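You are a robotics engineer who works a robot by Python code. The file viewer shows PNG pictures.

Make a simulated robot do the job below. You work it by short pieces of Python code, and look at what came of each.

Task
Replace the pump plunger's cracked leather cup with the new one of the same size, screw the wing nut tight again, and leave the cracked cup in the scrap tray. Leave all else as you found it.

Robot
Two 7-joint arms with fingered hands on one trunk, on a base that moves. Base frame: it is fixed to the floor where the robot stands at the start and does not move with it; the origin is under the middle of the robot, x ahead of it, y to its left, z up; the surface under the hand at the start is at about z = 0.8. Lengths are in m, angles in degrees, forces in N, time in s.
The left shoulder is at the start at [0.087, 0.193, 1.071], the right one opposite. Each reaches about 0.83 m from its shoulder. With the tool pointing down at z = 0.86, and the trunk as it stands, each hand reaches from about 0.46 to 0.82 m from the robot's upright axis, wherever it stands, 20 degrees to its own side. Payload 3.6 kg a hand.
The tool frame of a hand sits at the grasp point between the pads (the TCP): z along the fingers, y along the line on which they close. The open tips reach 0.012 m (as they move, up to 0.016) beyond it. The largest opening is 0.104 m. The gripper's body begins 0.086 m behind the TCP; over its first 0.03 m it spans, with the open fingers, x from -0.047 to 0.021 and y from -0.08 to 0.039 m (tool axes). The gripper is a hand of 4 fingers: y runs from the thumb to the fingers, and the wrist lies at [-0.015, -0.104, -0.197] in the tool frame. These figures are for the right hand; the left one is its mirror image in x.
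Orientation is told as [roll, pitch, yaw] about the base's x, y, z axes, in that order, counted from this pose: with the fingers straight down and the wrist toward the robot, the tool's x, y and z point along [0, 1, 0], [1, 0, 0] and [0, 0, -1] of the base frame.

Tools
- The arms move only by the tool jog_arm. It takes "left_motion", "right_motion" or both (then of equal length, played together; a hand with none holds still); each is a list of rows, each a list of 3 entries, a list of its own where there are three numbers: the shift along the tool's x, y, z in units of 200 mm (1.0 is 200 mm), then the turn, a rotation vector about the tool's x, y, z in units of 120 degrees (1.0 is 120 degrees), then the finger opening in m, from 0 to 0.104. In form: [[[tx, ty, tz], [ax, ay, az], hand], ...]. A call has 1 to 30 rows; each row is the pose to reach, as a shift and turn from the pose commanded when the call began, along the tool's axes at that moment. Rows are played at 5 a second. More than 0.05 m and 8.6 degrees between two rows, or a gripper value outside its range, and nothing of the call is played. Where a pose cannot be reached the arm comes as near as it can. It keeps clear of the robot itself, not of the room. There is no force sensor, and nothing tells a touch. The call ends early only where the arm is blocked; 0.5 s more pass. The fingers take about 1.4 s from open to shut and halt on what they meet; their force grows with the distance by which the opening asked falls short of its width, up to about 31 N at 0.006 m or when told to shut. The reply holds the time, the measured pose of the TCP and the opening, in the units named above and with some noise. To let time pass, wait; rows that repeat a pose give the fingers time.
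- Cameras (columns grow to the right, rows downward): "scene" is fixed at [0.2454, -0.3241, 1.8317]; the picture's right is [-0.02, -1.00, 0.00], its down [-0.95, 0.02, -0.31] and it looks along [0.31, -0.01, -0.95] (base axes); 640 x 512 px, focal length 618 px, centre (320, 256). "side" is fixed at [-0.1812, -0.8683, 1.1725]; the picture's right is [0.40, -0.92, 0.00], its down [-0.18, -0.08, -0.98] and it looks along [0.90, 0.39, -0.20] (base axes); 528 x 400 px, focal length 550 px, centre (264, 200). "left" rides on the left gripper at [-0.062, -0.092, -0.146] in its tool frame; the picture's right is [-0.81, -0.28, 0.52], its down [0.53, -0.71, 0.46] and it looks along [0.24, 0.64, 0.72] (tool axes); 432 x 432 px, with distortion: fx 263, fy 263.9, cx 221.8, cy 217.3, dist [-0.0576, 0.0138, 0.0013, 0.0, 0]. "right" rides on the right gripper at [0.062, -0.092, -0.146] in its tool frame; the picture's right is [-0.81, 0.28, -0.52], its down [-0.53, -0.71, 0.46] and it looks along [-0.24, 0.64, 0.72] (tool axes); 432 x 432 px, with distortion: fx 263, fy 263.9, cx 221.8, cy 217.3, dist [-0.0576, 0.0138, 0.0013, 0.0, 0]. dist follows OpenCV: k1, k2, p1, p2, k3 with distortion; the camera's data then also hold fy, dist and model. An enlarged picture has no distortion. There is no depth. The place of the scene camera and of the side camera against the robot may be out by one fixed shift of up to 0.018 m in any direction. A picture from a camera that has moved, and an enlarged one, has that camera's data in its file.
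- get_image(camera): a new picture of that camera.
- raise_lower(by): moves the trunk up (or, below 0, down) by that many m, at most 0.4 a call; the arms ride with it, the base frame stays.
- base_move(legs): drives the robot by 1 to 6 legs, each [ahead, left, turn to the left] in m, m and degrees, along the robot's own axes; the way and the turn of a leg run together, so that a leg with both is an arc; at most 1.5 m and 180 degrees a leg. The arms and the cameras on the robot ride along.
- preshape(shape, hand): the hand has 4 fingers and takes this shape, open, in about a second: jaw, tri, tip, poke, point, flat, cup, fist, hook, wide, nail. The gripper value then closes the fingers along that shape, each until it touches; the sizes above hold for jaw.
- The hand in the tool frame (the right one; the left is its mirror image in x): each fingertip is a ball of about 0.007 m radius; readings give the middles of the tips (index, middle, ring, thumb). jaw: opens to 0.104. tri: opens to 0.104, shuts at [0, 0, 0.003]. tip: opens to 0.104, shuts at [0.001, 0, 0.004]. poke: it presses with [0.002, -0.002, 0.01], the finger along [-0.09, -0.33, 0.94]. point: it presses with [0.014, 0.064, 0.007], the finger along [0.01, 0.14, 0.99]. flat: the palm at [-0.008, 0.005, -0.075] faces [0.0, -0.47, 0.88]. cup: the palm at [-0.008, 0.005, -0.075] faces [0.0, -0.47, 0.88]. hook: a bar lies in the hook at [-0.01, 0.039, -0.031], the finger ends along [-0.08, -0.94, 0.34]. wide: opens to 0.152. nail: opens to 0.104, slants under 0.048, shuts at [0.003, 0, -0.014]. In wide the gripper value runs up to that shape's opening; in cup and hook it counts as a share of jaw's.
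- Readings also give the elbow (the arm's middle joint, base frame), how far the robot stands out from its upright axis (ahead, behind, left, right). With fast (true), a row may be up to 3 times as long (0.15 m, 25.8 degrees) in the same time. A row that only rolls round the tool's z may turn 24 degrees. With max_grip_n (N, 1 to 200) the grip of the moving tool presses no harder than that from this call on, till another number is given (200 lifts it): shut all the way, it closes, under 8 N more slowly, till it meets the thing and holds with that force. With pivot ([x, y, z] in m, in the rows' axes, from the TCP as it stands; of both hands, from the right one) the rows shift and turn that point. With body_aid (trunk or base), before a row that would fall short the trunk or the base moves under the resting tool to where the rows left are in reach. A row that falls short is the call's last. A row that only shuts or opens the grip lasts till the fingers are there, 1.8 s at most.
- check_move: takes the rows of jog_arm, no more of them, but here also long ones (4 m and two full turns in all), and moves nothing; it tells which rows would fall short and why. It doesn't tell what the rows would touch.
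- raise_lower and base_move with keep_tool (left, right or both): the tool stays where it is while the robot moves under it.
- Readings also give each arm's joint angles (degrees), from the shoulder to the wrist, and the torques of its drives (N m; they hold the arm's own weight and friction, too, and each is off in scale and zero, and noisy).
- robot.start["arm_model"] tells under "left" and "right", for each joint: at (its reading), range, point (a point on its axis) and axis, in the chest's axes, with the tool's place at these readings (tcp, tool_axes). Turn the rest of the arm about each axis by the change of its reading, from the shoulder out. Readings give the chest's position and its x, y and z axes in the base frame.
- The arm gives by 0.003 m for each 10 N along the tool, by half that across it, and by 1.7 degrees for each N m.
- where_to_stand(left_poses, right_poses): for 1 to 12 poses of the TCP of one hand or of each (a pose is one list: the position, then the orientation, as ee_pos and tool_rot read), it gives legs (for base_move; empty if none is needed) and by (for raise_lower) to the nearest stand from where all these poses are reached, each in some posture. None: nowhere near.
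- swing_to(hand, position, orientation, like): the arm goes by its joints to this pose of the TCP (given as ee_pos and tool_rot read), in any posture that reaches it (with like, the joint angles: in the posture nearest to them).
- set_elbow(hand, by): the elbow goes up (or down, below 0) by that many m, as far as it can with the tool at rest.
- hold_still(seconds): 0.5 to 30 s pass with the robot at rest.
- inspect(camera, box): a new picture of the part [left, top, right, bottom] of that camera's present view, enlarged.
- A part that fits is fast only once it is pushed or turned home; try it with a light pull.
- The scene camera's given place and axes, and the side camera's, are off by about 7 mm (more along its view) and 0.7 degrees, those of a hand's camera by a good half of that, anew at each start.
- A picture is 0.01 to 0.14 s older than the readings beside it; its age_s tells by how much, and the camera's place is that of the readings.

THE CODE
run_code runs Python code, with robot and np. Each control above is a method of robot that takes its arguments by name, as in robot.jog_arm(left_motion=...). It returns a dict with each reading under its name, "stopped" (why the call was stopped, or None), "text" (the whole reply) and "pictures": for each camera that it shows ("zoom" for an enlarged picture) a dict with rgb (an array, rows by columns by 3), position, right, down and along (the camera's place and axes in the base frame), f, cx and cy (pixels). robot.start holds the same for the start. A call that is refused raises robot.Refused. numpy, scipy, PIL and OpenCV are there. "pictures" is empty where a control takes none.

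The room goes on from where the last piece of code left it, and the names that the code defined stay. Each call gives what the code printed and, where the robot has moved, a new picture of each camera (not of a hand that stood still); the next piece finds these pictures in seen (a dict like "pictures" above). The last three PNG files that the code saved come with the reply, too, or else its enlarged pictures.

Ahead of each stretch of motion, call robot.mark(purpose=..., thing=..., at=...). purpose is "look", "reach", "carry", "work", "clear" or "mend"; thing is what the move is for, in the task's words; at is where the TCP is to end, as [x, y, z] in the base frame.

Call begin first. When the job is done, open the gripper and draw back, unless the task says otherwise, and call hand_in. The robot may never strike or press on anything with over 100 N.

Request:
begin()

```text
The code runs in /workdir/runs/start0.
time_s: 0.0
left_ee_pos: [0.5226, -0.037, 1.1437]
left_tool_rot: [0.0, 0.0, 0.0]
left_grip_width: 0.1037
left_shape: jaw
left_fingertips: [[-0.0052, 0.0581, 0.0035], [0.0112, 0.0588, 0.0045], [0.0276, 0.0601, 0.0], [0.0002, -0.059, 0.0019]]
left_joint angles: [140.8, 8.0, -58.4, 86.2, 65.5, -115.2, 66.8]
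left_joint torques: [14.5, 1.08, 5.13, 0.31, -0.52, 0.3, -0.02]
left_elbow: [0.3829, 0.2136, 1.1726]
right_ee_pos: [0.4014, -0.4226, 1.1101]
right_tool_rot: [0.0, 0.0, 0.0]
right_grip_width: 0.1037
right_shape: jaw
right_fingertips: [[0.0065, 0.0585, 0.003], [-0.0109, 0.059, 0.0039], [-0.0284, 0.0591, -0.0002], [-0.0005, -0.059, 0.0022]]
right_joint angles: [44.5, 92.0, 37.0, 107.8, 94.9, -99.2, 19.2]
right_joint torques: [5.66, 13.41, 7.45, -1.6, -0.06, 0.9, -0.02]
right_elbow: [0.1044, -0.5038, 1.1046]
trunk travel left (down, up): [-0.3, 0.236]
robot x, y, heading: [0.0022, -0.0022, -0.1]
stands out: [0.598, 0.284, 0.282, 0.564]
chest position: [0.0695, 0.0003, 1.0827]
chest axes: [[0.8266, 0.0, -0.5628], [0.0, 1.0, 0.0], [0.5628, 0.0, 0.8266]]
at 0 s; pictures: scene, right, left, side
```

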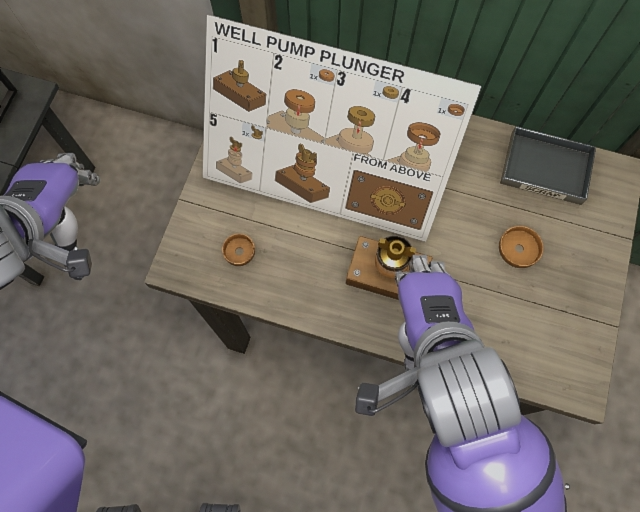

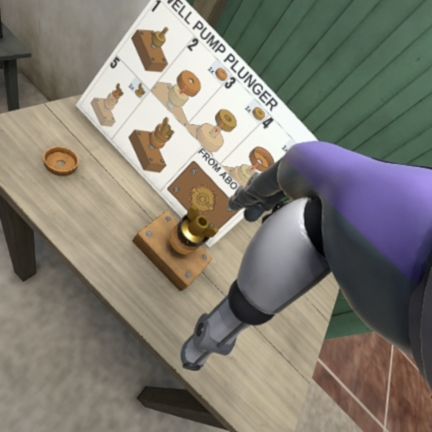

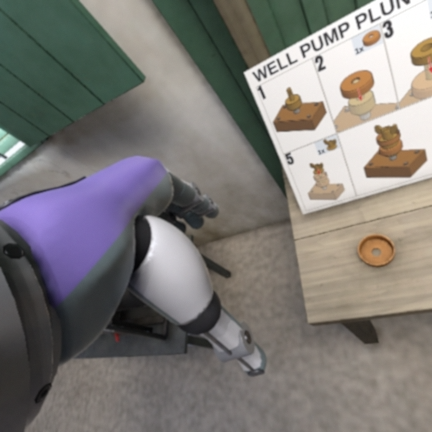

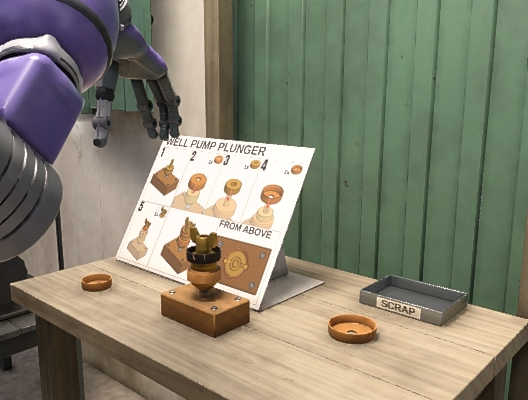

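```python
from PIL import Image
import json
print(robot.start.keys())
print(robot.start['arm_model'])
def save(p,name):
    Image.fromarray(np.asarray(p['rgb']).astype(np.uint8)).save(name)
r=robot.inspect(camera='scene',box=[195,10,485,245]); save(r['pictures']['zoom'],'a.png'); print(r['text'])
r=robot.inspect(camera='side',box=[150,215,270,345]); save(r['pictures']['zoom'],'b.png')
r=robot.inspect(camera='side',box=[110,130,320,310]); save(r['pictures']['zoom'],'c.png')
print({k:v for k,v in r['pictures']['zoom'].items() if k!='rgb'})
```

```text
dict_keys(['stopped', 'text', 'time_s', 'left_ee_pos', 'left_tool_rot', 'left_grip_width', 'left_shape', 'left_fingertips', 'left_joint angles', 'left_joint torques', 'left_elbow', 'right_ee_pos', 'right_tool_rot', 'right_grip_width', 'right_shape', 'right_fingertips', 'right_joint angles', 'right_joint torques', 'right_elbow', 'trunk travel left (down, up)', 'robot x, y, heading', 'stands out', 'chest position', 'chest axes', 'pictures', 'arm_model'])
{'left': {'at': [140.8, 8.03, -58.4, 86.16, 65.5, -115.17, 66.84], 'range': [[-66.0, 170.0], [-23.0, 147.0], [-147.0, 147.0], [2.0, 144.0], [-164.0, 164.0], [-115.0, 115.0], [-172.0, 172.0]], 'point': [[0.02, 0.1246, 0.0], [0.02, 0.1926, 0.0], [0.0786, 0.2057, 0.0718], [0.2056, 0.2116, 0.2518], [0.1979, 0.1406, 0.3169], [0.1415, -0.0224, 0.4097], [0.1936, -0.0224, 0.392]], 'axis': [[0.0, -1.0, 0.0], [-0.7749, 0.0, 0.632], [-0.6259, -0.1397, -0.7673], [0.7063, -0.5188, -0.4816], [0.2882, 0.8321, -0.4738], [-0.2955, -0.3934, -0.8706], [-0.9469, 0.0, 0.3214]], 'slides': [False, False, False, False, False, False, False], 'tcp': [0.3388, -0.0373, 0.3054], 'tool_axes': [[0.0, 1.0, 0.0], [0.8266, 0.0, 0.5628], [0.5628, 0.0, -0.8266]]}, 'right': {'at': [44.5, 91.97, 37.0, 107.8, 94.88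, -99.21, 19.25], 'range': [[-66.0, 170.0], [-23.0, 147.0], [-147.0, 147.0], [2.0, 144.0], [-164.0, 164.0], [-115.0, 115.0], [-172.0, 172.0]], 'point': [[0.02, -0.1246, 0.0], [0.02, -0.1926, 0.0], [0.0177, -0.2862, 0.0023], [0.0168, -0.5038, 0.0365], [0.0311, -0.5014, 0.132], [0.0602, -0.4377, 0.3149], [0.1123, -0.4377, 0.2972]], 'axis': [[0.0, -1.0, 0.0], [-0.7132, 0.0, -0.7009], [-0.0241, -0.9994, 0.0245], [-0.9887, 0.0274, 0.1475], [0.1484, 0.3252, 0.9339], [0.1064, -0.9441, 0.3119], [0.9468, 0.0004, -0.3218]], 'slides': [False, False, False, False, False, False, False], 'tcp': [0.2575, -0.4226, 0.2106], 'tool_axes': [[-0.0003, 1.0, 0.0002], [0.8268, 0.0001, 0.5625], [0.5625, 0.0004, -0.8268]]}}
2.18 times; it has an f, cx and cy of its own
{'position': array([-0.1812, -0.8683,  1.1725]), 'right': array([ 0.3977, -0.9175,  0.    ]), 'down': array([-0.1838, -0.0796, -0.9797]), 'along': array([ 0.8989,  0.3896, -0.2003]), 'f': 1221.1, 'cx': 372.9, 'cy': 155.6, 'age_s': 0.032}
at 0 s; pictures: a.png, b.png, c.png
```

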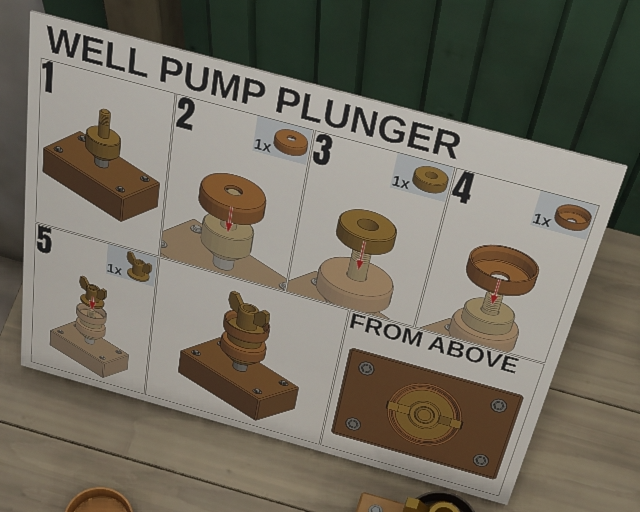

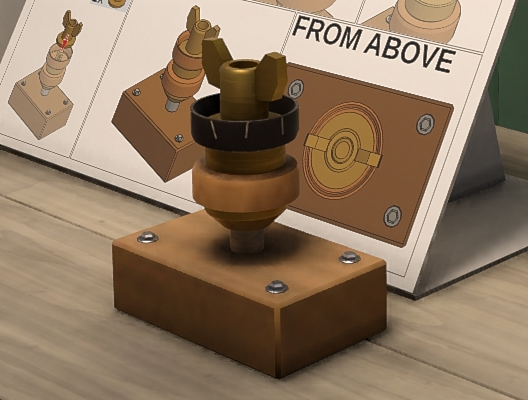

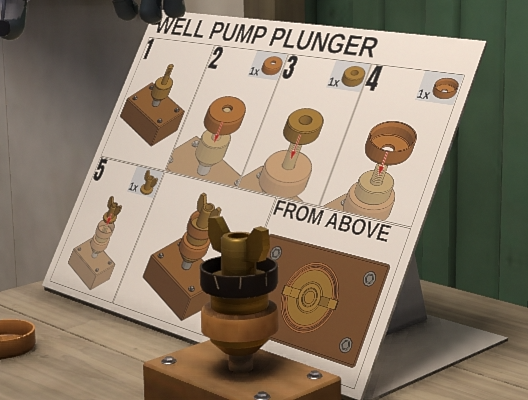

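```python
Z={}
def zoom(cam,box,name):
    r=robot.inspect(camera=cam,box=box); p=r['pictures']['zoom']; save(p,name+'.png'); Z[name]=p
    print(name,{k:(np.round(v,4).tolist() if not isinstance(v,str) else v) for k,v in p.items() if k!='rgb'},p['rgb'].shape)
    return p
zoom('scene',[345,215,445,300],'s_pl')
zoom('side',[165,222,250,308],'d_pl')
zoom('right',[150,190,240,280],'r_pl')
for k,p in robot.start['pictures'].items(): print(k,{a:v for a,v in p.items() if a!='rgb'})
```

```text
s_pl {'position': [0.2454, -0.3241, 1.8317], 'right': [-0.0237, -0.9997, 0.0], 'down': [-0.9492, 0.0225, -0.3138], 'along': [0.3137, -0.0074, -0.9495], 'f': 3721.8, 'cx': -131.8, 'cy': 247.0, 'age_s': 0.03} (512, 640, 3)
d_pl {'position': [-0.1812, -0.8683, 1.1725], 'right': [0.3977, -0.9175, 0.0], 'down': [-0.1838, -0.0796, -0.9797], 'along': [0.8989, 0.3896, -0.2003], 'f': 2555.8, 'cx': 526.8, 'cy': -102.3, 'age_s': 0.032} (400, 528, 3)
r_pl {'position': [0.3096, -0.3604, 1.2576], 'right': [0.2758, -0.8103, 0.5169], 'down': [-0.7128, -0.5332, -0.4556], 'along': [0.6449, -0.2429, -0.7247], 'f': 1255.0, 'cx': 344.8, 'cy': 131.2, 'age_s': 0.051} (432, 432, 3)
scene {'position': array([ 0.2454, -0.3241,  1.8317]), 'right': array([-0.0237, -0.9997,  0.    ]), 'down': array([-0.9492,  0.0225, -0.3138]), 'along': array([ 0.3137, -0.0074, -0.9495]), 'f': 617.9, 'cx': 320.0, 'cy': 256.0, 'age_s': 0.03}
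right {'position': array([ 0.3096, -0.3604,  1.2576]), 'right': array([ 0.2758, -0.8103,  0.5169]), 'down': array([-0.7128, -0.5332, -0.4556]), 'along': array([ 0.6449, -0.2429, -0.7247]), 'f': 263.0, 'cx': 221.8, 'cy': 217.3, 'fy': 263.9, 'dist': array([-0.0576,  0.0138,  0.0013,  0.    ,  0.    ]), 'model': 'radial', 'age_s': 0.051}
left {'position': array([ 0.4308, -0.1006,  1.2896]), 'right': array([-0.2747, -0.8102, -0.5177]), 'down': array([-0.7139,  0.5326, -0.4547]), 'along': array([ 0.6441,  0.2448, -0.7248]), 'f': 263.0, 'cx': 221.8, 'cy': 217.3, 'fy': 263.9, 'dist': array([-0.0576,  0.0138,  0.0013,  0.    ,  0.    ]), 'model': 'radial', 'age_s': 0.026}
side {'position': array([-0.1812, -0.8683,  1.1725]), 'right': array([ 0.3977, -0.9175,  0.    ]), 'down': array([-0.1838, -0.0796, -0.9797]), 'along': array([ 0.8989,  0.3896, -0.2003]), 'f': 549.5, 'cx': 264.0, 'cy': 200.0, 'age_s': 0.032}
at 0 s; pictures: s_pl.png, d_pl.png, r_pl.png
```

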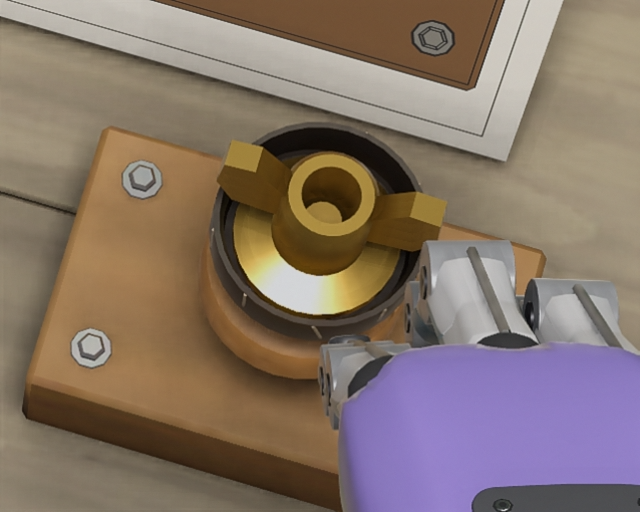

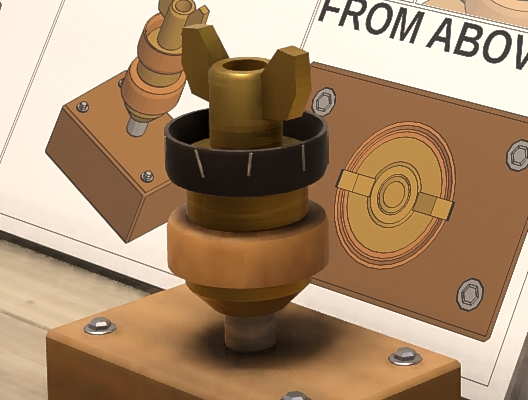

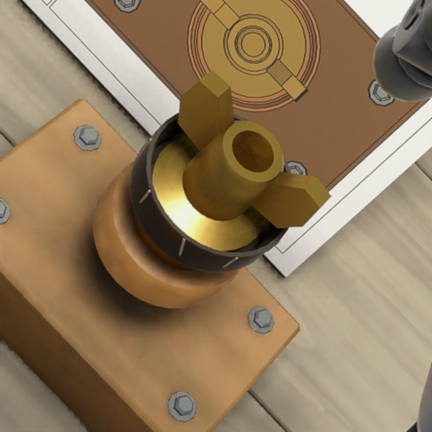

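```python
zoom('scene',[190,210,290,290],'s_c1')
zoom('scene',[470,207,570,287],'s_c2')
zoom('scene',[480,110,620,222],'s_tray')
```

```text
s_c1 {'position': [0.2454, -0.3241, 1.8317], 'right': [-0.0237, -0.9997, 0.0], 'down': [-0.9492, 0.0225, -0.3138], 'along': [0.3137, -0.0074, -0.9495], 'f': 3954.5, 'cx': 832.0, 'cy': 294.4, 'age_s': 0.03} (512, 640, 3)
s_c2 {'position': [0.2454, -0.3241, 1.8317], 'right': [-0.0237, -0.9997, 0.0], 'down': [-0.9492, 0.0225, -0.3138], 'along': [0.3137, -0.0074, -0.9495], 'f': 3954.5, 'cx': -960.0, 'cy': 313.6, 'age_s': 0.03} (512, 640, 3)
s_tray {'position': [0.2454, -0.3241, 1.8317], 'right': [-0.0237, -0.9997, 0.0], 'down': [-0.9492, 0.0225, -0.3138], 'along': [0.3137, -0.0074, -0.9495], 'f': 2824.6, 'cx': -731.4, 'cy': 667.4, 'age_s': 0.03} (512, 640, 3)
at 0 s; pictures: s_c1.png, s_c2.png, s_tray.png
```

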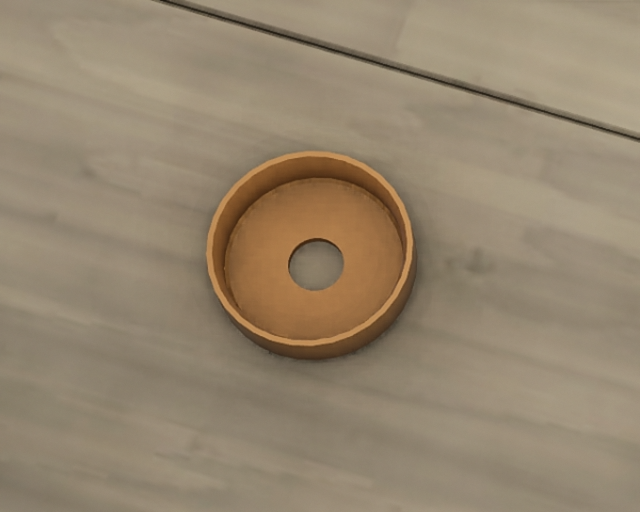

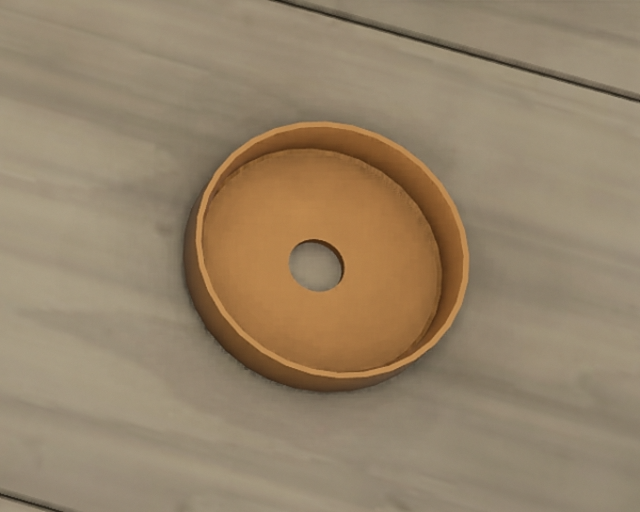

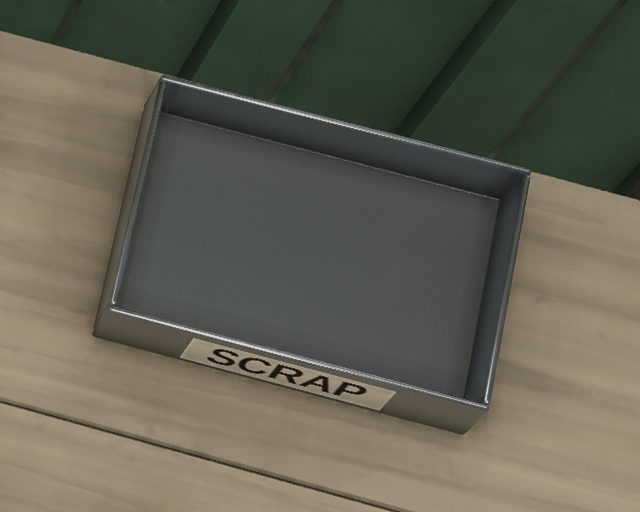

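```python
zoom('side',[55,250,140,315],'d_c1')
zoom('side',[310,295,395,360],'d_c2')
zoom('side',[350,250,480,348],'d_tray')
```

```text
d_c1 {'position': [-0.1812, -0.8683, 1.1725], 'right': [0.3977, -0.9175, 0.0], 'down': [-0.1838, -0.0796, -0.9797], 'along': [0.8989, 0.3896, -0.2003], 'f': 3381.5, 'cx': 1288.6, 'cy': -307.7, 'age_s': 0.032} (400, 528, 3)
d_c2 {'position': [-0.1812, -0.8683, 1.1725], 'right': [0.3977, -0.9175, 0.0], 'down': [-0.1838, -0.0796, -0.9797], 'along': [0.8989, 0.3896, -0.2003], 'f': 3381.5, 'cx': -280.6, 'cy': -584.6, 'age_s': 0.032} (400, 528, 3)
d_tray {'position': [-0.1812, -0.8683, 1.1725], 'right': [0.3977, -0.9175, 0.0], 'down': [-0.1838, -0.0796, -0.9797], 'along': [0.8989, 0.3896, -0.2003], 'f': 2231.8, 'cx': -349.3, 'cy': -202.1, 'age_s': 0.032} (400, 528, 3)
at 0 s; pictures: d_c1.png, d_c2.png, d_tray.png
```

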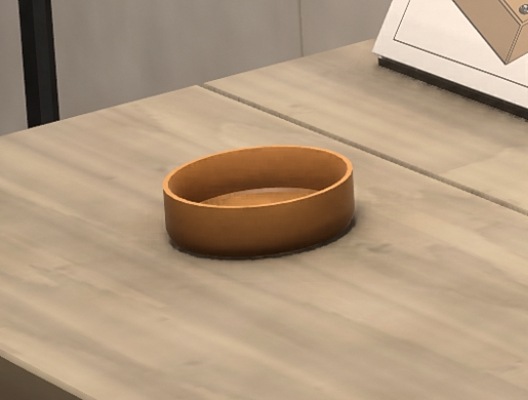

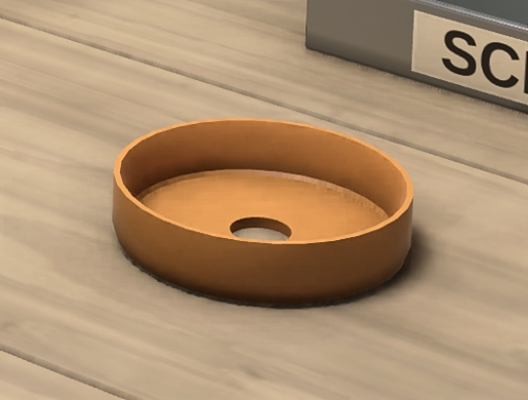

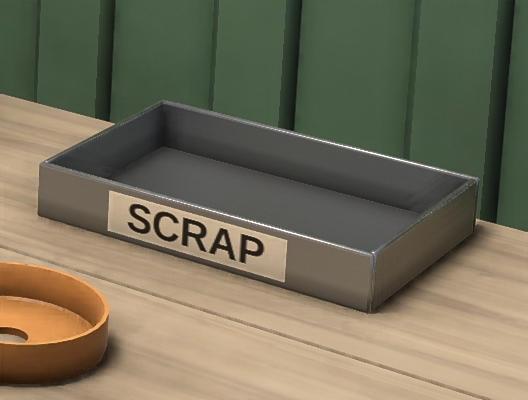

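```python
import cv2
def ray(p,uv):
    u,v=uv
    if 'dist' in p and p['dist'] is not None:
        K=np.array([[p['f'],0,p['cx']],[0,p.get('fy',p['f']),p['cy']],[0,0,1.]])
        x,y=cv2.undistortPoints(np.array([[[u,v]]],float),K,np.array(p['dist'],float))[0,0]
    else:
        x=(u-p['cx'])/p['f']; y=(v-p['cy'])/p['f']
    d=np.array(p['along'])+x*np.array(p['right'])+y*np.array(p['down'])
    return np.array(p['position'],float),d/np.linalg.norm(d)
def tri(*obs):
    A=np.zeros((3,3));b=np.zeros(3);rs=[]
    for p,uv in obs:
        if isinstance(p,str): p=Z[p]
        o,d=ray(p,uv);M=np.eye(3)-np.outer(d,d);A+=M;b+=M@o;rs.append((o,M))
    X=np.linalg.solve(A,b)
    return X,[round(float(np.linalg.norm(M@(X-o))),4) for o,M in rs]
def onz(p,uv,z):
    if isinstance(p,str): p=Z[p]
    o,d=ray(p,uv);return o+d*(z-o[2])/d[2]
def proj(p,X):
    if isinstance(p,str): p=Z[p]
    d=np.array(X)-np.array(p['position']);z=d@p['along'];x=d@p['right']/z;y=d@p['down']/z
    if 'dist' in p:
        k1,k2,p1,p2,k3=p['dist'];r2=x*x+y*y;s=1+k1*r2+k2*r2*r2+k3*r2**3
        x,y=x*s+2*p1*x*y+p2*(r2+2*x*x),y*s+p1*(r2+2*y*y)+2*p2*x*y
    return np.array([p['cx']+p['f']*x,p['cy']+p.get('fy',p['f'])*y])
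np.set_printoptions(precision=4,suppress=True)
print('nut top',tri(('s_pl',(332,194)),('d_pl',(239,66))),tri(('s_pl',(332,194)),('r_pl',(252,151))),tri(('r_pl',(252,151)),('d_pl',(239,66))))
print('wingL',tri(('s_pl',(243,156)),('d_pl',(202,28))))
print('wingR',tri(('s_pl',(428,210)),('d_pl',(287,50))))
print('boltFL',tri(('s_pl',(91,346)),('d_pl',(101,324))))
print('c1',tri(('s_c1',(310,249)),('d_c1',(258,177))))
print('c2',tri(('s_c2',(332,249)),('d_c2',(263,181))))
for a,b in [((162,76),(163,101)),((530,172),(479,179)),((489,407),(374,253)),((111,307),(40,164))]:
    print('tray',tri(('s_tray',a),('d_tray',b)))
print('tray bottom',tri(('s_tray',(94,335)),('d_tray',(38,214))),tri(('s_tray',(465,433)),('d_tray',(371,313))))
```

```text
nut top (array([ 0.5491, -0.4471,  0.9436]), [0.0016, 0.0016]) (array([ 0.546 , -0.4404,  0.9593]), [0.006, 0.006]) (array([ 0.562 , -0.4387,  0.9395]), [0.0009, 0.0009])
wingL (array([ 0.558 , -0.4257,  0.9519]), [0.0002, 0.0002])
wingR (array([ 0.5412, -0.4697,  0.9534]), [0.0012, 0.0012])
boltFL (array([ 0.5407, -0.3924,  0.8453]), [0.0004, 0.0004])
c1 (array([ 0.5947, -0.1905,  0.8212]), [0.0011, 0.0011])
c2 (array([ 0.5894, -0.6816,  0.8199]), [0.0008, 0.0008])
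tray (array([ 0.8179, -0.6954,  0.8283]), [0.0014, 0.0014])
tray (array([ 0.7715, -0.8361,  0.8284]), [0.0014, 0.0014])
tray (array([ 0.6708, -0.8038,  0.829 ]), [0.0011, 0.0011])
tray (array([ 0.7164, -0.6627,  0.8281]), [0.0018, 0.0018])
tray bottom (array([ 0.7152, -0.6626,  0.8056]), [0.0013, 0.0013]) (array([ 0.6703, -0.8043,  0.8045]), [0.0011, 0.0011])
at 0 s; pictures: none, as the robot has not moved
```

```python
S0=robot.start['pictures']
for k in S0: Z[k+'0']=S0[k]
print('table',onz('scene0',(147,283),0.805),onz('scene0',(603,420),0.805),onz('side0',(10,284),0.805))
print('card TL',tri(('scene0',(208,15)),('left0',(245,72))))
print('card TR',tri(('scene0',(480,86)),('side0',(315,148))))
print('card BR',tri(('scene0',(426,240)),('side0',(259,310))))
print('card BL',tri(('scene0',(203,177)),('side0',(116,258))))
def circ(P):
    P=np.array(P)[:,:2];A=np.c_[2*P,np.ones(len(P))];s=np.linalg.lstsq(A,(P**2).sum(1),rcond=None)[0];return s[:2],np.sqrt(s[2]+s[0]**2+s[1]**2)
print('c1',circ([onz('s_c1',u,0.821) for u in [(207,252),(414,248),(312,152),(308,346)]]))
print('c2',circ([onz('s_c2',u,0.820) for u in [(196,238),(468,260),(322,122),(342,378)]]))
print('old',circ([onz('s_pl',u,0.921) for u in [(211,222),(322,122),(318,327),(397,149)]]))
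from scipy.spatial.transform import Rotation as Rot
R0=np.array([[0,1,0],[1,0,0],[0,0,-1.]]).T
def RM(rpy): return Rot.from_euler('xyz',rpy,degrees=True).as_matrix()@R0
PL=[0.55,-0.445,0.94]
for yaws in ([-60,0,60,120],[-90,-30,30,90],[-30,30,90,150]):
    r=robot.where_to_stand(right_poses=[PL+[0,0,y] for y in yaws]+[[0.73,-0.73,0.83,0,0,-30]],left_poses=[[0.595,-0.19,0.815,0,0,-30],PL+[0,0,-45]])
    print(yaws,r['text'])
zoom('scene',[205,40,275,115],'card1'); zoom('scene',[392,100,462,180],'card4');zoom('scene',[205,115,275,195],'card5')
```

```text
table [ 0.5426 -0.0326  0.805 ] [ 0.296  -0.7807  0.805 ] [ 0.54   -0.0268  0.805 ]
card TL (array([ 0.8998, -0.1634,  1.0494]), [0.005, 0.005])
card TR (array([ 0.7483, -0.5646,  1.0679]), [0.0006, 0.0006])
card BR (array([ 0.6079, -0.5182,  0.8087]), [0.0011, 0.0011])
card BL (array([ 0.7375, -0.1225,  0.8118]), [0.0012, 0.0012])
c1 (array([ 0.5958, -0.1914]), np.float64(0.0278336676925353))
c2 (array([ 0.5899, -0.6823]), np.float64(0.03669304337954454))
old (array([ 0.55  , -0.4485]), np.float64(0.028333086547381467))
[-60, 0, 60, 120] legs: [[0.15, -0.225, 0.0]]
by: -0.1
[-90, -30, 30, 90] legs: [[0.15, -0.225, 0.0]]
by: -0.1
[-30, 30, 90, 150] legs: [[0.15, -0.225, 0.0]]
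by: -0.1
card1 {'position': [0.2454, -0.3241, 1.8317], 'right': [-0.0237, -0.9997, 0.0], 'down': [-0.9492, 0.0225, -0.3138], 'along': [0.3137, -0.0074, -0.9495], 'f': 4218.1, 'cx': 866.1, 'cy': 1474.6, 'age_s': 0.03} (512, 640, 3)
card4 {'position': [0.2454, -0.3241, 1.8317], 'right': [-0.0237, -0.9997, 0.0], 'down': [-0.9492, 0.0225, -0.3138], 'along': [0.3137, -0.0074, -0.9495], 'f': 3954.5, 'cx': -364.8, 'cy': 998.4, 'age_s': 0.03} (512, 640, 3)
card5 {'position': [0.2454, -0.3241, 1.8317], 'right': [-0.0237, -0.9997, 0.0], 'down': [-0.9492, 0.0225, -0.3138], 'along': [0.3137, -0.0074, -0.9495], 'f': 3954.5, 'cx': 832.0, 'cy': 902.4, 'age_s': 0.03} (512, 640, 3)
at 0 s; pictures: scene, side, card1.png, card4.png, card5.png
```

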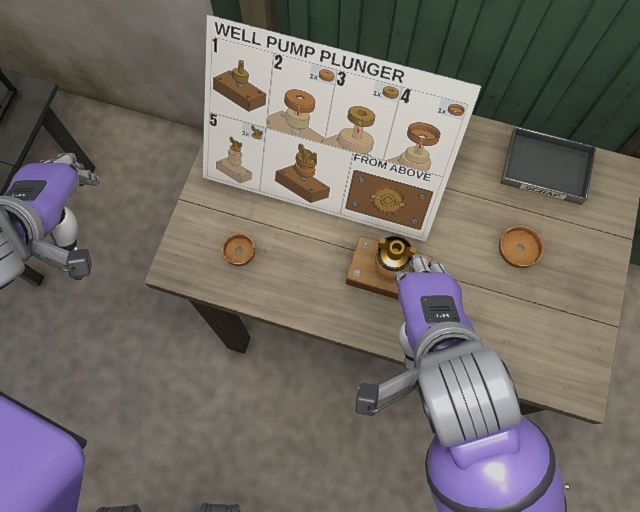

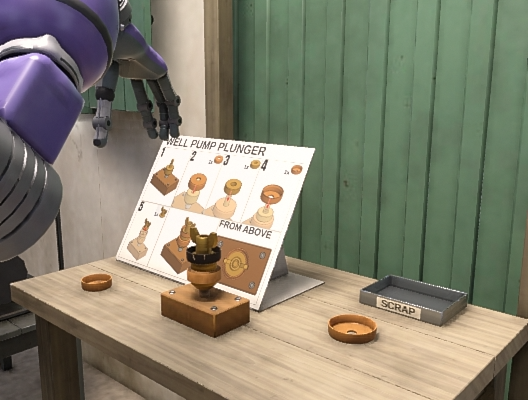

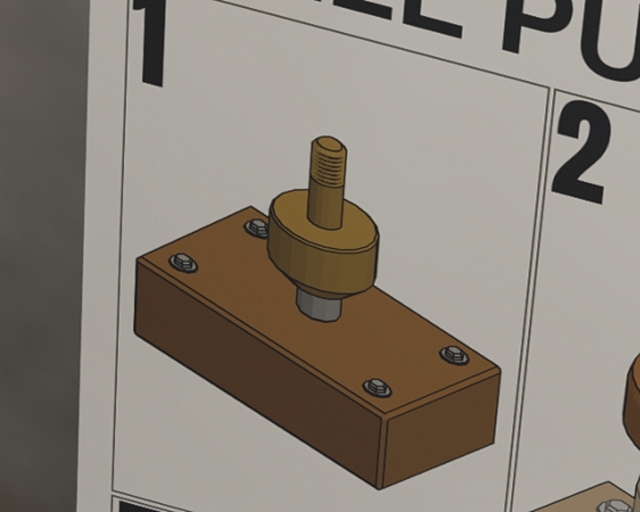

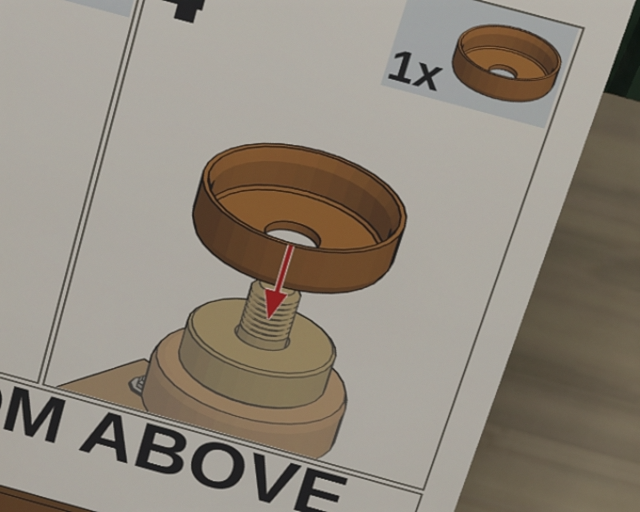

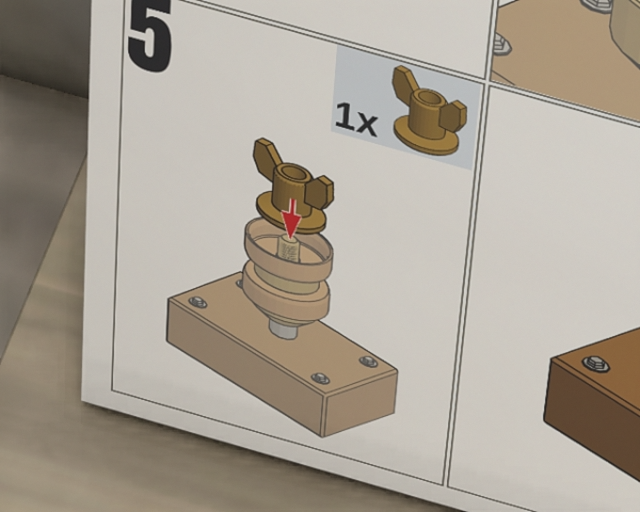

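```python
from scipy.optimize import least_squares
AM=robot.start['arm_model']
def fk(side,q,chest_p,chest_R,full=False):
    m=AM[side];R=np.eye(3);t=np.zeros(3);pts=[]
    for i in range(7):
        a=np.array(m['axis'][i]);a=a/np.linalg.norm(a);p=np.array(m['point'][i])
        pts.append(chest_p+chest_R@(R@p+t))
        Ri=Rot.from_rotvec(a*np.radians(q[i]-m['at'][i])).as_matrix()
        t=t+R@(p-Ri@p);R=R@Ri
    P=chest_p+chest_R@(R@np.array(m['tcp'])+t);RR=chest_R@R@np.array(m['tool_axes']).T
    return (P,RR,pts) if full else (P,RR)
CP=np.array(robot.start['chest position']);CR=np.array(robot.start['chest axes']).T
print(fk('right',robot.start['right_joint angles'],CP,CR))
def ik(side,P,R,q0,cp,cr,w=0.0002):
    rg=np.array(AM[side]['range']);q0=np.clip(q0,rg[:,0]+1,rg[:,1]-1)
    def f(q):
        p,r=fk(side,q,cp,cr)
        return np.r_[(p-P),0.3*Rot.from_matrix(r@R.T).as_rotvec(),w*np.radians(q-q0)*10]
    s=least_squares(f,q0,bounds=(rg[:,0]+0.5,rg[:,1]-0.5),x_scale=30,max_nfev=30)
    return s.x,np.linalg.norm(s.fun[:6])
def chest(bx,by,h,dz=0):
    Rz=Rot.from_euler('z',h,degrees=True).as_matrix()
    return np.array([bx,by,dz])+Rz@CP,Rz@CR
def sweep(side,P,cp,cr,y0):
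    q,e=ik(side,np.array(P),RM([0,0,y0]),np.array(robot.start[side+'_joint angles']),cp,cr)
    out=[]
    for sg in (-1,1):
        qq=q.copy();y=y0
        while abs(y-y0)<200:
            q2,e2=ik(side,np.array(P),RM([0,0,y+sg*15]),qq,cp,cr)
            if e2>0.001: break
            qq=q2;y+=sg*15
        out.append((y,np.round(qq).astype(int).tolist()))
    return round(e,4),out
import time;t=time.time()
for st in [(0,0,0,0),(0.05,-0.3,-18,0),(0.02,-0.38,-18,0),(0.05,-0.3,-18,-0.1),(0.0,-0.3,-18,0.05),(0.1,-0.25,0,0)]:
    cp,cr=chest(*st)
    print(st)
    print(' R',sweep('right',PL,cp,cr,st[2]+10));print(' L',sweep('left',PL,cp,cr,st[2]-25))
print(time.time()-t)
```

```text
(array([ 0.4008, -0.4223,  1.112 ]), array([[-0.001 ,  1.    , -0.0003],
       [ 1.    ,  0.001 , -0.0004],
       [-0.0004, -0.0003, -1.    ]]))
(0, 0, 0, 0)
 R (np.float64(0.0), [(-140, [-28, 146, 35, 52, 110, -107, 140]), (85, [-38, 130, 56, 30, 149, -101, -104])])
 L (np.float64(0.13), [(-25, [131, -22, -90, 59, 62, -59, 65]), (-25, [131, -22, -90, 59, 62, -59, 65])])
(0.05, -0.3, -18, 0)
 R (np.float64(0.0329), [(-8, [-45, 146, 90, 118, 64, -78, 78]), (-8, [-45, 146, 90, 118, 64, -78, 78])])
 L (np.float64(0.0), [(-223, [147, -8, -132, 45, 148, -114, -164]), (107, [153, -10, -133, 56, 138, -110, 171])])
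(0.02, -0.38, -18, 0)
 R (np.float64(0.1021), [(-8, [-47, 146, 90, 119, 61, -71, 81]), (-8, [-47, 146, 90, 119, 61, -71, 81])])
 L (np.float64(0.0), [(-223, [147, 8, -123, 59, 135, -114, -163]), (107, [155, 4, -131, 70, 129, -107, 171])])
(0.05, -0.3, -18, -0.1)
 R (np.float64(0.0391), [(-8, [-30, 146, 90, 113, 80, -78, 72]), (-8, [-30, 146, 90, 113, 80, -78, 72])])
 L (np.float64(0.0), [(-178, [151, 2, -118, 41, 159, -114, -118]), (92, [166, -13, -136, 55, 138, -114, 151])])
(0.0, -0.3, -18, 0.05)
 R (np.float64(0.0538), [(-8, [-54, 146, 90, 112, 56, -72, 73]), (-8, [-54, 146, 90, 112, 56, -72, 73])])
 L (np.float64(0.0), [(-178, [128, -4, -104, 21, 132, -114, -130]), (107, [138, -12, -128, 37, 121, -114, 164])])
(0.1, -0.25, 0, 0)
 R (np.float64(0.0), [(-95, [-23, 146, 63, 114, 103, -109, 165]), (205, [-32, 146, 68, 92, 127, -114, -150])])
 L (np.float64(0.0), [(-145, [119, -17, -61, 47, 102, -102, -76]), (35, [135, -22, -87, 73, 70, -114, 124])])
3.366758108139038
at 0 s; pictures: none, as the robot has not moved
```

```python
def rel_rows(P0,R0_,poses):
    rows=[]
    for P,R,g in poses:
        d=R0_.T@(np.array(P)-P0)/0.2
        rv=Rot.from_matrix(R0_.T@R).as_rotvec(degrees=True)/120
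        rows.append([d.tolist(),rv.tolist(),float(g)])
    return rows
def emu(st,P,yaw,rp=(0,0)):
    bx,by,h,dz=st
    Rz=Rot.from_euler('z',-h,degrees=True).as_matrix()
    return Rz@(np.array(P)-np.array([bx,by,dz])),Rz@RM([rp[0],rp[1],yaw])
def chk(side,st,seq):
    P0=np.array(robot.start[side+'_ee_pos']);R_=RM(robot.start[side+'_tool_rot'])
    rows=rel_rows(P0,R_,[emu(st,P,y)+(0.06,) for P,y in seq])
    try:
        r=robot.check_move(**{side+'_motion':rows});return r['text']
    except robot.Refused as e: return 'REF '+str(e)
for st in [(0.05,-0.3,-18,0),(0.02,-0.38,-18,0),(0.1,-0.25,0,0)]:
    h=st[2]
    print(st)
    for side in ('right','left'):
        for sg in (-1,1):
            print(' ',side,sg,chk(side,st,[(PL,h+sg*y) for y in range(0,171,15)]))
```

```text
(0.05, -0.3, -18, 0)
  right -1 right hand would fall short: row 1, 2, 3, 4, 5, 6, 7, 8, 9, 10, 11, 12 (row 1: the arm would meet the other arm; short by 0.065 m and 0.0 degrees; the last pose is in reach with the trunk moved by 0.1 m; with body_aid the robot looks for a place from which the rows are in reach)
right fingertips at the last pose, as now bent (base frame): [[0.466, -0.004, 0.938], [0.46, 0.012, 0.937], [0.456, 0.028, 0.941], [0.577, 0.032, 0.939]]
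  right 1 right hand would fall short: row 1, 2, 3, 4, 5, 6, 7, 8, 9, 10, 11, 12 (row 1: the arm would meet the other arm; short by 0.065 m and 0.0 degrees; the last pose is in reach with the trunk moved by 0.05 m; with body_aid the robot looks for a place from which the rows are in reach)
right fingertips at the last pose, as now bent (base frame): [[0.463, 0.026, 0.938], [0.466, 0.043, 0.937], [0.47, 0.059, 0.941], [0.577, 0.001, 0.939]]
  left -1 every row is in reach
left fingertips at the last pose, as now bent (base frame): [[0.462, 0.007, 0.937], [0.466, -0.01, 0.936], [0.469, -0.026, 0.94], [0.577, 0.032, 0.938]]
  left 1 left hand would fall short: row 11, 12 (row 11: joint 3, 7 at its end (1 is at the shoulder); short by 0.001 m and 16.0 degrees; another posture of the arm reaches the last pose; with body_aid the robot looks for a place from which the rows are in reach)
left fingertips at the last pose, as now bent (base frame): [[0.465, 0.037, 0.937], [0.46, 0.021, 0.936], [0.455, 0.005, 0.94], [0.577, 0.001, 0.938]]
(0.02, -0.38, -18, 0)
  right -1 right hand would fall short: row 1, 2, 3, 4, 5, 6, 7, 8, 9, 10, 11, 12 (row 1: joint 2 at its end (1 is at the shoulder); short by 0.15 m and 0.0 degrees; no clear posture reaches the last pose from here; it does with the base 0.2 m ahead and 0.0 to the left and the trunk moved by 0.15; with body_aid the robot looks for a place from which the rows are in reach)
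right fingertips at the last pose, as now bent (base frame): [[0.47, 0.081, 0.938], [0.464, 0.097, 0.937], [0.46, 0.114, 0.941], [0.581, 0.117, 0.939]]
  right 1 right hand would fall short: row 1, 2, 3, 4, 5, 6, 7, 8, 9, 10, 11, 12 (row 1: joint 2 at its end (1 is at the shoulder); short by 0.15 m and 0.0 degrees; no clear posture reaches the last pose from here; it does with the base 0.1 m ahead and 0.0 to the left and the trunk moved by 0.15; with body_aid the robot looks for a place from which the rows are in reach)
right fingertips at the last pose, as now bent (base frame): [[0.466, 0.111, 0.938], [0.47, 0.128, 0.937], [0.474, 0.144, 0.941], [0.581, 0.087, 0.939]]
  left -1 every row is in reach
left fingertips at the last pose, as now bent (base frame): [[0.466, 0.092, 0.937], [0.469, 0.076, 0.936], [0.473, 0.059, 0.94], [0.581, 0.117, 0.938]]
  left 1 left hand would fall short: row 11, 12 (row 11: joint 3, 7 at its end (1 is at the shoulder); short by 0.001 m and 12.0 degrees; another posture of the arm reaches the last pose; with body_aid the robot looks for a place from which the rows are in reach)
left fingertips at the last pose, as now bent (base frame): [[0.469, 0.122, 0.937], [0.464, 0.106, 0.936], [0.458, 0.09, 0.94], [0.581, 0.086, 0.938]]
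(0.1, -0.25, 0, 0)
  right -1 right hand would fall short: row 9, 10, 11, 12 (row 9: joint 2, 7 at its end (1 is at the shoulder); short by 0.001 m and 15.0 degrees; another posture of the arm reaches the last pose; with body_aid the robot looks for a place from which the rows are in reach)
right fingertips at the last pose, as now bent (base frame): [[0.395, -0.216, 0.938], [0.39, -0.2, 0.937], [0.386, -0.183, 0.941], [0.507, -0.18, 0.939]]
  right 1 every row is in reach
right fingertips at the last pose, as now bent (base frame): [[0.392, -0.186, 0.938], [0.396, -0.169, 0.937], [0.4, -0.153, 0.941], [0.507, -0.21, 0.939]]
  left -1 left hand would fall short: row 12 (row 12: the arm would meet the robot's body; short by 0.0 m and 10.0 degrees; no clear posture reaches the last pose from here; it does with the base 0.1 m ahead and 0.0 to the left; it does with the tool turned by [-7.0, -13.0, 0.0] degrees about the base axes; with body_aid the robot looks for a place from which the rows are in reach)
left fingertips at the last pose, as now bent (base frame): [[0.392, -0.205, 0.937], [0.395, -0.221, 0.936], [0.399, -0.238, 0.94], [0.506, -0.18, 0.938]]
  left 1 left hand would fall short: row 4, 5, 6, 7, 8, 9, 10, 11, 12 (row 4: the arm would meet the robot's body; short by 0.0 m and 16.0 degrees; no clear posture reaches the last pose from here; it does with the base 0.071 m ahead and -0.071 to the left; it does with the tool turned by [-8.0, -29.0, 0.0] degrees about the base axes; with body_aid the robot looks for a place from which the rows are in reach)
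left fingertips at the last pose, as now bent (base frame): [[0.395, -0.175, 0.937], [0.39, -0.191, 0.936], [0.384, -0.207, 0.94], [0.506, -0.211, 0.938]]
at 0 s; pictures: scene, side
```

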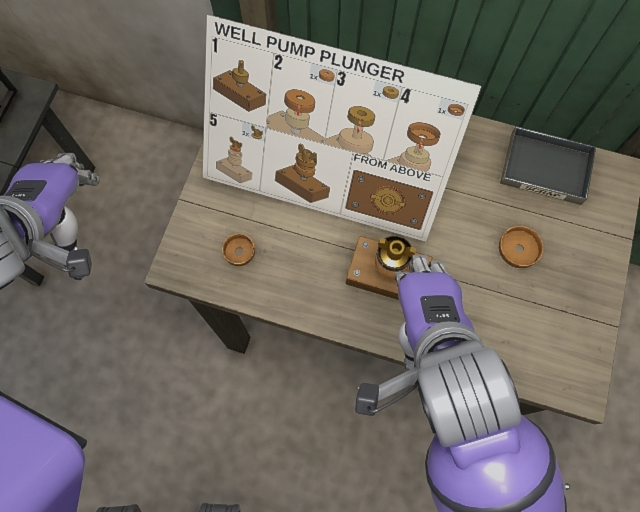

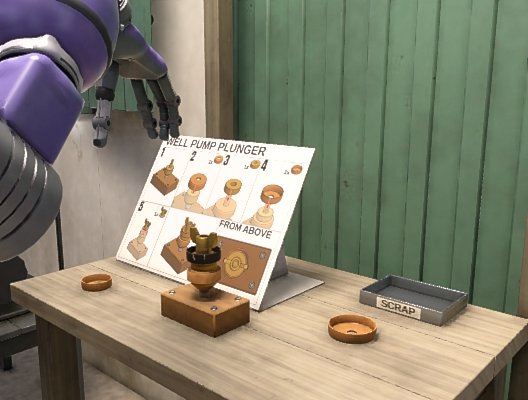

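```python
def rod(a,th):
    K=np.array([[0,-a[2],a[1]],[a[2],0,-a[0]],[-a[1],a[0],0]]);return np.eye(3)+np.sin(th)*K+(1-np.cos(th))*K@K
MD={s:dict(a=np.array(AM[s]['axis'])/np.linalg.norm(AM[s]['axis'],axis=1)[:,None],p=np.array(AM[s]['point']),at=np.radians(AM[s]['at']),rg=np.radians(AM[s]['range']),tcp=np.array(AM[s]['tcp']),T=Rot.from_matrix(np.array(AM[s]['tool_axes']).T).as_matrix()) for s in AM}
def fkj(s,q):
    m=MD[s];R=np.eye(3);t=np.zeros(3);ps=[];ax=[]
    for i in range(7):
        ps.append(R@m['p'][i]+t);ax.append(R@m['a'][i])
        Ri=rod(m['a'][i],q[i]-m['at'][i]);t=t+R@(m['p'][i]-Ri@m['p'][i]);R=R@Ri
    P=R@m['tcp']+t;ps=np.array(ps);ax=np.array(ax)
    return P,R@m['T'],np.vstack([np.cross(ax,P-ps).T,0.3*ax.T]),ps
def ik2(s,P,R,q,cp,cr,n=40):
    P=cr.T@(np.array(P)-cp);R=cr.T@R;rg=MD[s]['rg'];q=q.copy()
    for it in range(n):
        p,r,J,ps=fkj(s,q);E=R@r.T
        e=np.r_[P-p,0.3*cv2.Rodrigues(E)[0].ravel()]
        lo=q-rg[:,0];hi=rg[:,1]-q
        g=np.where(lo<0.3,(0.3-lo),0)-np.where(hi<0.3,(0.3-hi),0)
        W=np.ones(7)
        for _ in range(3):
            Jw=J*W;Jp=(Jw.T@np.linalg.inv(Jw@Jw.T+1e-4*np.eye(6)))*W[:,None]
            gg=0.3*g*W*(it<n-6)
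            dq=Jp@(e-J@gg)+gg
            bad=((q+dq<rg[:,0])|(q+dq>rg[:,1]))&(W>0)
            if not bad.any():break
            W[bad]=0
        mx=np.abs(dq).max()
        if mx>0.2:dq*=0.2/mx
        q=np.clip(q+dq,rg[:,0],rg[:,1])
        if mx<2e-3:break
    p,r,J,ps=fkj(s,q);e=np.r_[P-p,0.3*cv2.Rodrigues(R@r.T)[0].ravel()]
    return q,np.linalg.norm(e),np.degrees(min((q-rg[:,0]).min(),(rg[:,1]-q).min())),cp+cr@ps[3]
Q0={s:np.radians(robot.start[s+'_joint angles']) for s in AM}
def yawrange(s,P,cp,cr,y0,span=150):
    q,e,m,el=ik2(s,P,RM([0,0,y0]),Q0[s],cp,cr,80);ok=[]
    if e<0.001: ok.append(y0)
    for sg in(-1,1):
        qq=q.copy()
        for y in range(y0+sg*15,y0+sg*span+sg,sg*15):
            qq,e2,m2,_=ik2(s,P,RM([0,0,y]),qq,cp,cr,25)
            if e2<0.001: ok.append(y)
    ok=sorted(ok);runs=[]
    for y in ok:
        if runs and y-runs[-1][1]==15: runs[-1][1]=y
        else: runs.append([y,y])
    return runs
TR=[0.744,-0.7495,0.82];C1=[0.595,-0.19,0.815]
for st in [(0,0,0,0),(0.1,-0.25,0,0),(0.1,-0.25,-10,0),(0.12,-0.2,-10,0),(0.12,-0.2,-20,0),(0.08,-0.25,-18,0),(0.15,-0.15,-20,0),(0.12,-0.25,0,-0.05)]:
    cp,cr=chest(*st)
    print(st,'\n  L pl',yawrange('left',PL,cp,cr,-45),'c1',yawrange('left',C1,cp,cr,-15,90),
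      '\n  R pl',yawrange('right',PL,cp,cr,0),'c1',yawrange('right',C1,cp,cr,30,90),'tray',yawrange('right',TR,cp,cr,-30,90))
```

```text
(0, 0, 0, 0) 
  L pl [] c1 [[-90, 15]] 
  R pl [[-150, 90]] c1 [[-45, 105]] tray []
(0.1, -0.25, 0, 0) 
  L pl [[-150, 30]] c1 [[-105, 75]] 
  R pl [[-90, 150]] c1 [] tray [[-90, 15]]
(0.1, -0.25, -10, 0) 
  L pl [[-180, 60]] c1 [[-105, -30], [15, 75]] 
  R pl [[-45, 135]] c1 [] tray []
(0.12, -0.2, -10, 0) 
  L pl [[-165, 30]] c1 [[-105, -30], [0, 75]] 
  R pl [[-75, 150]] c1 [] tray []
(0.12, -0.2, -20, 0) 
  L pl [[-195, 75]] c1 [[-105, -60], [30, 60]] 
  R pl [[-45, 105]] c1 [] tray []
(0.08, -0.25, -18, 0) 
  L pl [[-195, 105]] c1 [[-105, -30], [30, 75]] 
  R pl [[-15, 90]] c1 [] tray []
(0.15, -0.15, -20, 0) 
  L pl [[-180, 45]] c1 [[-105, -75], [30, 45]] 
  R pl [[-60, 135]] c1 [] tray []
(0.12, -0.25, 0, -0.05) 
  L pl [[-150, 30]] c1 [[-105, 75]] 
  R pl [[-105, 150]] c1 [] tray [[-105, 30]]
at 0 s; pictures: none, as the robot has not moved
```

```python
NS=[0.558,-0.292,0.83]
for st in [(0.1,-0.32,0,0),(0.1,-0.32,-6,0),(0.12,-0.3,-6,0),(0.08,-0.35,-5,0),(0.12,-0.35,0,0),(0.13,-0.3,-10,0),(0.1,-0.35,-10,0),(0.08,-0.32,0,0),(0.14,-0.28,-8,0),(0.1,-0.38,0,0)]:
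    cp,cr=chest(*st)
    print(st,'\n  L pl',yawrange('left',PL,cp,cr,-45,180),'c1',yawrange('left',C1,cp,cr,-15,90),'ns',yawrange('left',NS,cp,cr,-45,90),
      '\n  R pl',yawrange('right',[0.55,-0.445,0.915],cp,cr,45,90),'tray',yawrange('right',TR,cp,cr,-30,90))
print(onz('scene0',(240,350),0),onz('right0',(20,278),0),onz('right0',(140,402),0),onz('right0',(200,425),0))
zoom('right',[100,330,300,432],'leg')
```

```text
(0.1, -0.32, 0, 0) 
  L pl [[-195, 75]] c1 [[-105, 75]] ns [[-135, 45]] 
  R pl [[-45, 135]] tray [[-90, 45]]
(0.1, -0.32, -6, 0) 
  L pl [[-225, 105]] c1 [[-105, 75]] ns [[-135, 45]] 
  R pl [[-15, 135]] tray []
(0.12, -0.3, -6, 0) 
  L pl [[-225, 90]] c1 [[-105, -45], [30, 75]] ns [[-135, -60], [15, 45]] 
  R pl [[-30, 135]] tray [[-90, 45]]
(0.08, -0.35, -5, 0) 
  L pl [[-225, 105]] c1 [[-105, 75]] ns [[-135, 45]] 
  R pl [[-15, 120]] tray []
(0.12, -0.35, 0, 0) 
  L pl [[-225, 90]] c1 [[-105, 75]] ns [[-135, 45]] 
  R pl [[-30, 135]] tray [[-105, 60]]
(0.13, -0.3, -10, 0) 
  L pl [[-225, 90]] c1 [[-105, -60], [45, 75]] ns [[-135, -75], [30, 45]] 
  R pl [[-15, 135]] tray []
(0.1, -0.35, -10, 0) 
  L pl [[-225, 105]] c1 [[-105, -30], [45, 75]] ns [[-135, -60], [45, 45]] 
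  R pl [[0, 105]] tray []
(0.08, -0.32, 0, 0) 
  L pl [[-180, 75]] c1 [[-105, 75]] ns [[-135, 45]] 
  R pl [[-45, 135]] tray [[-90, 30]]
(0.14, -0.28, -8, 0) 
  L pl [[-225, 90]] c1 [[-105, -60], [45, 75]] ns [[-135, -75], [30, 45]] 
  R pl [[-45, 135]] tray [[-90, 45]]
(0.1, -0.38, 0, 0) 
  L pl [[-225, 105]] c1 [[-105, 75]] ns [[-135, 45]] 
  R pl [[-15, 135]] tray [[-90, 60]]
[ 0.562  -0.0937  0.    ] [ 0.5702 -0.0837  0.    ] [ 0.3547 -0.7395 -0.    ] [ 0.3577 -1.0298  0.    ]
leg {'position': [0.3096, -0.3604, 1.2576], 'right': [0.2758, -0.8103, 0.5169], 'down': [-0.7128, -0.5332, -0.4556], 'along': [0.6449, -0.2429, -0.7247], 'f': 546.4, 'cx': 263.5, 'cy': -59.6, 'age_s': 0.051} (432, 432, 3)
at 0 s; pictures: leg.png
```

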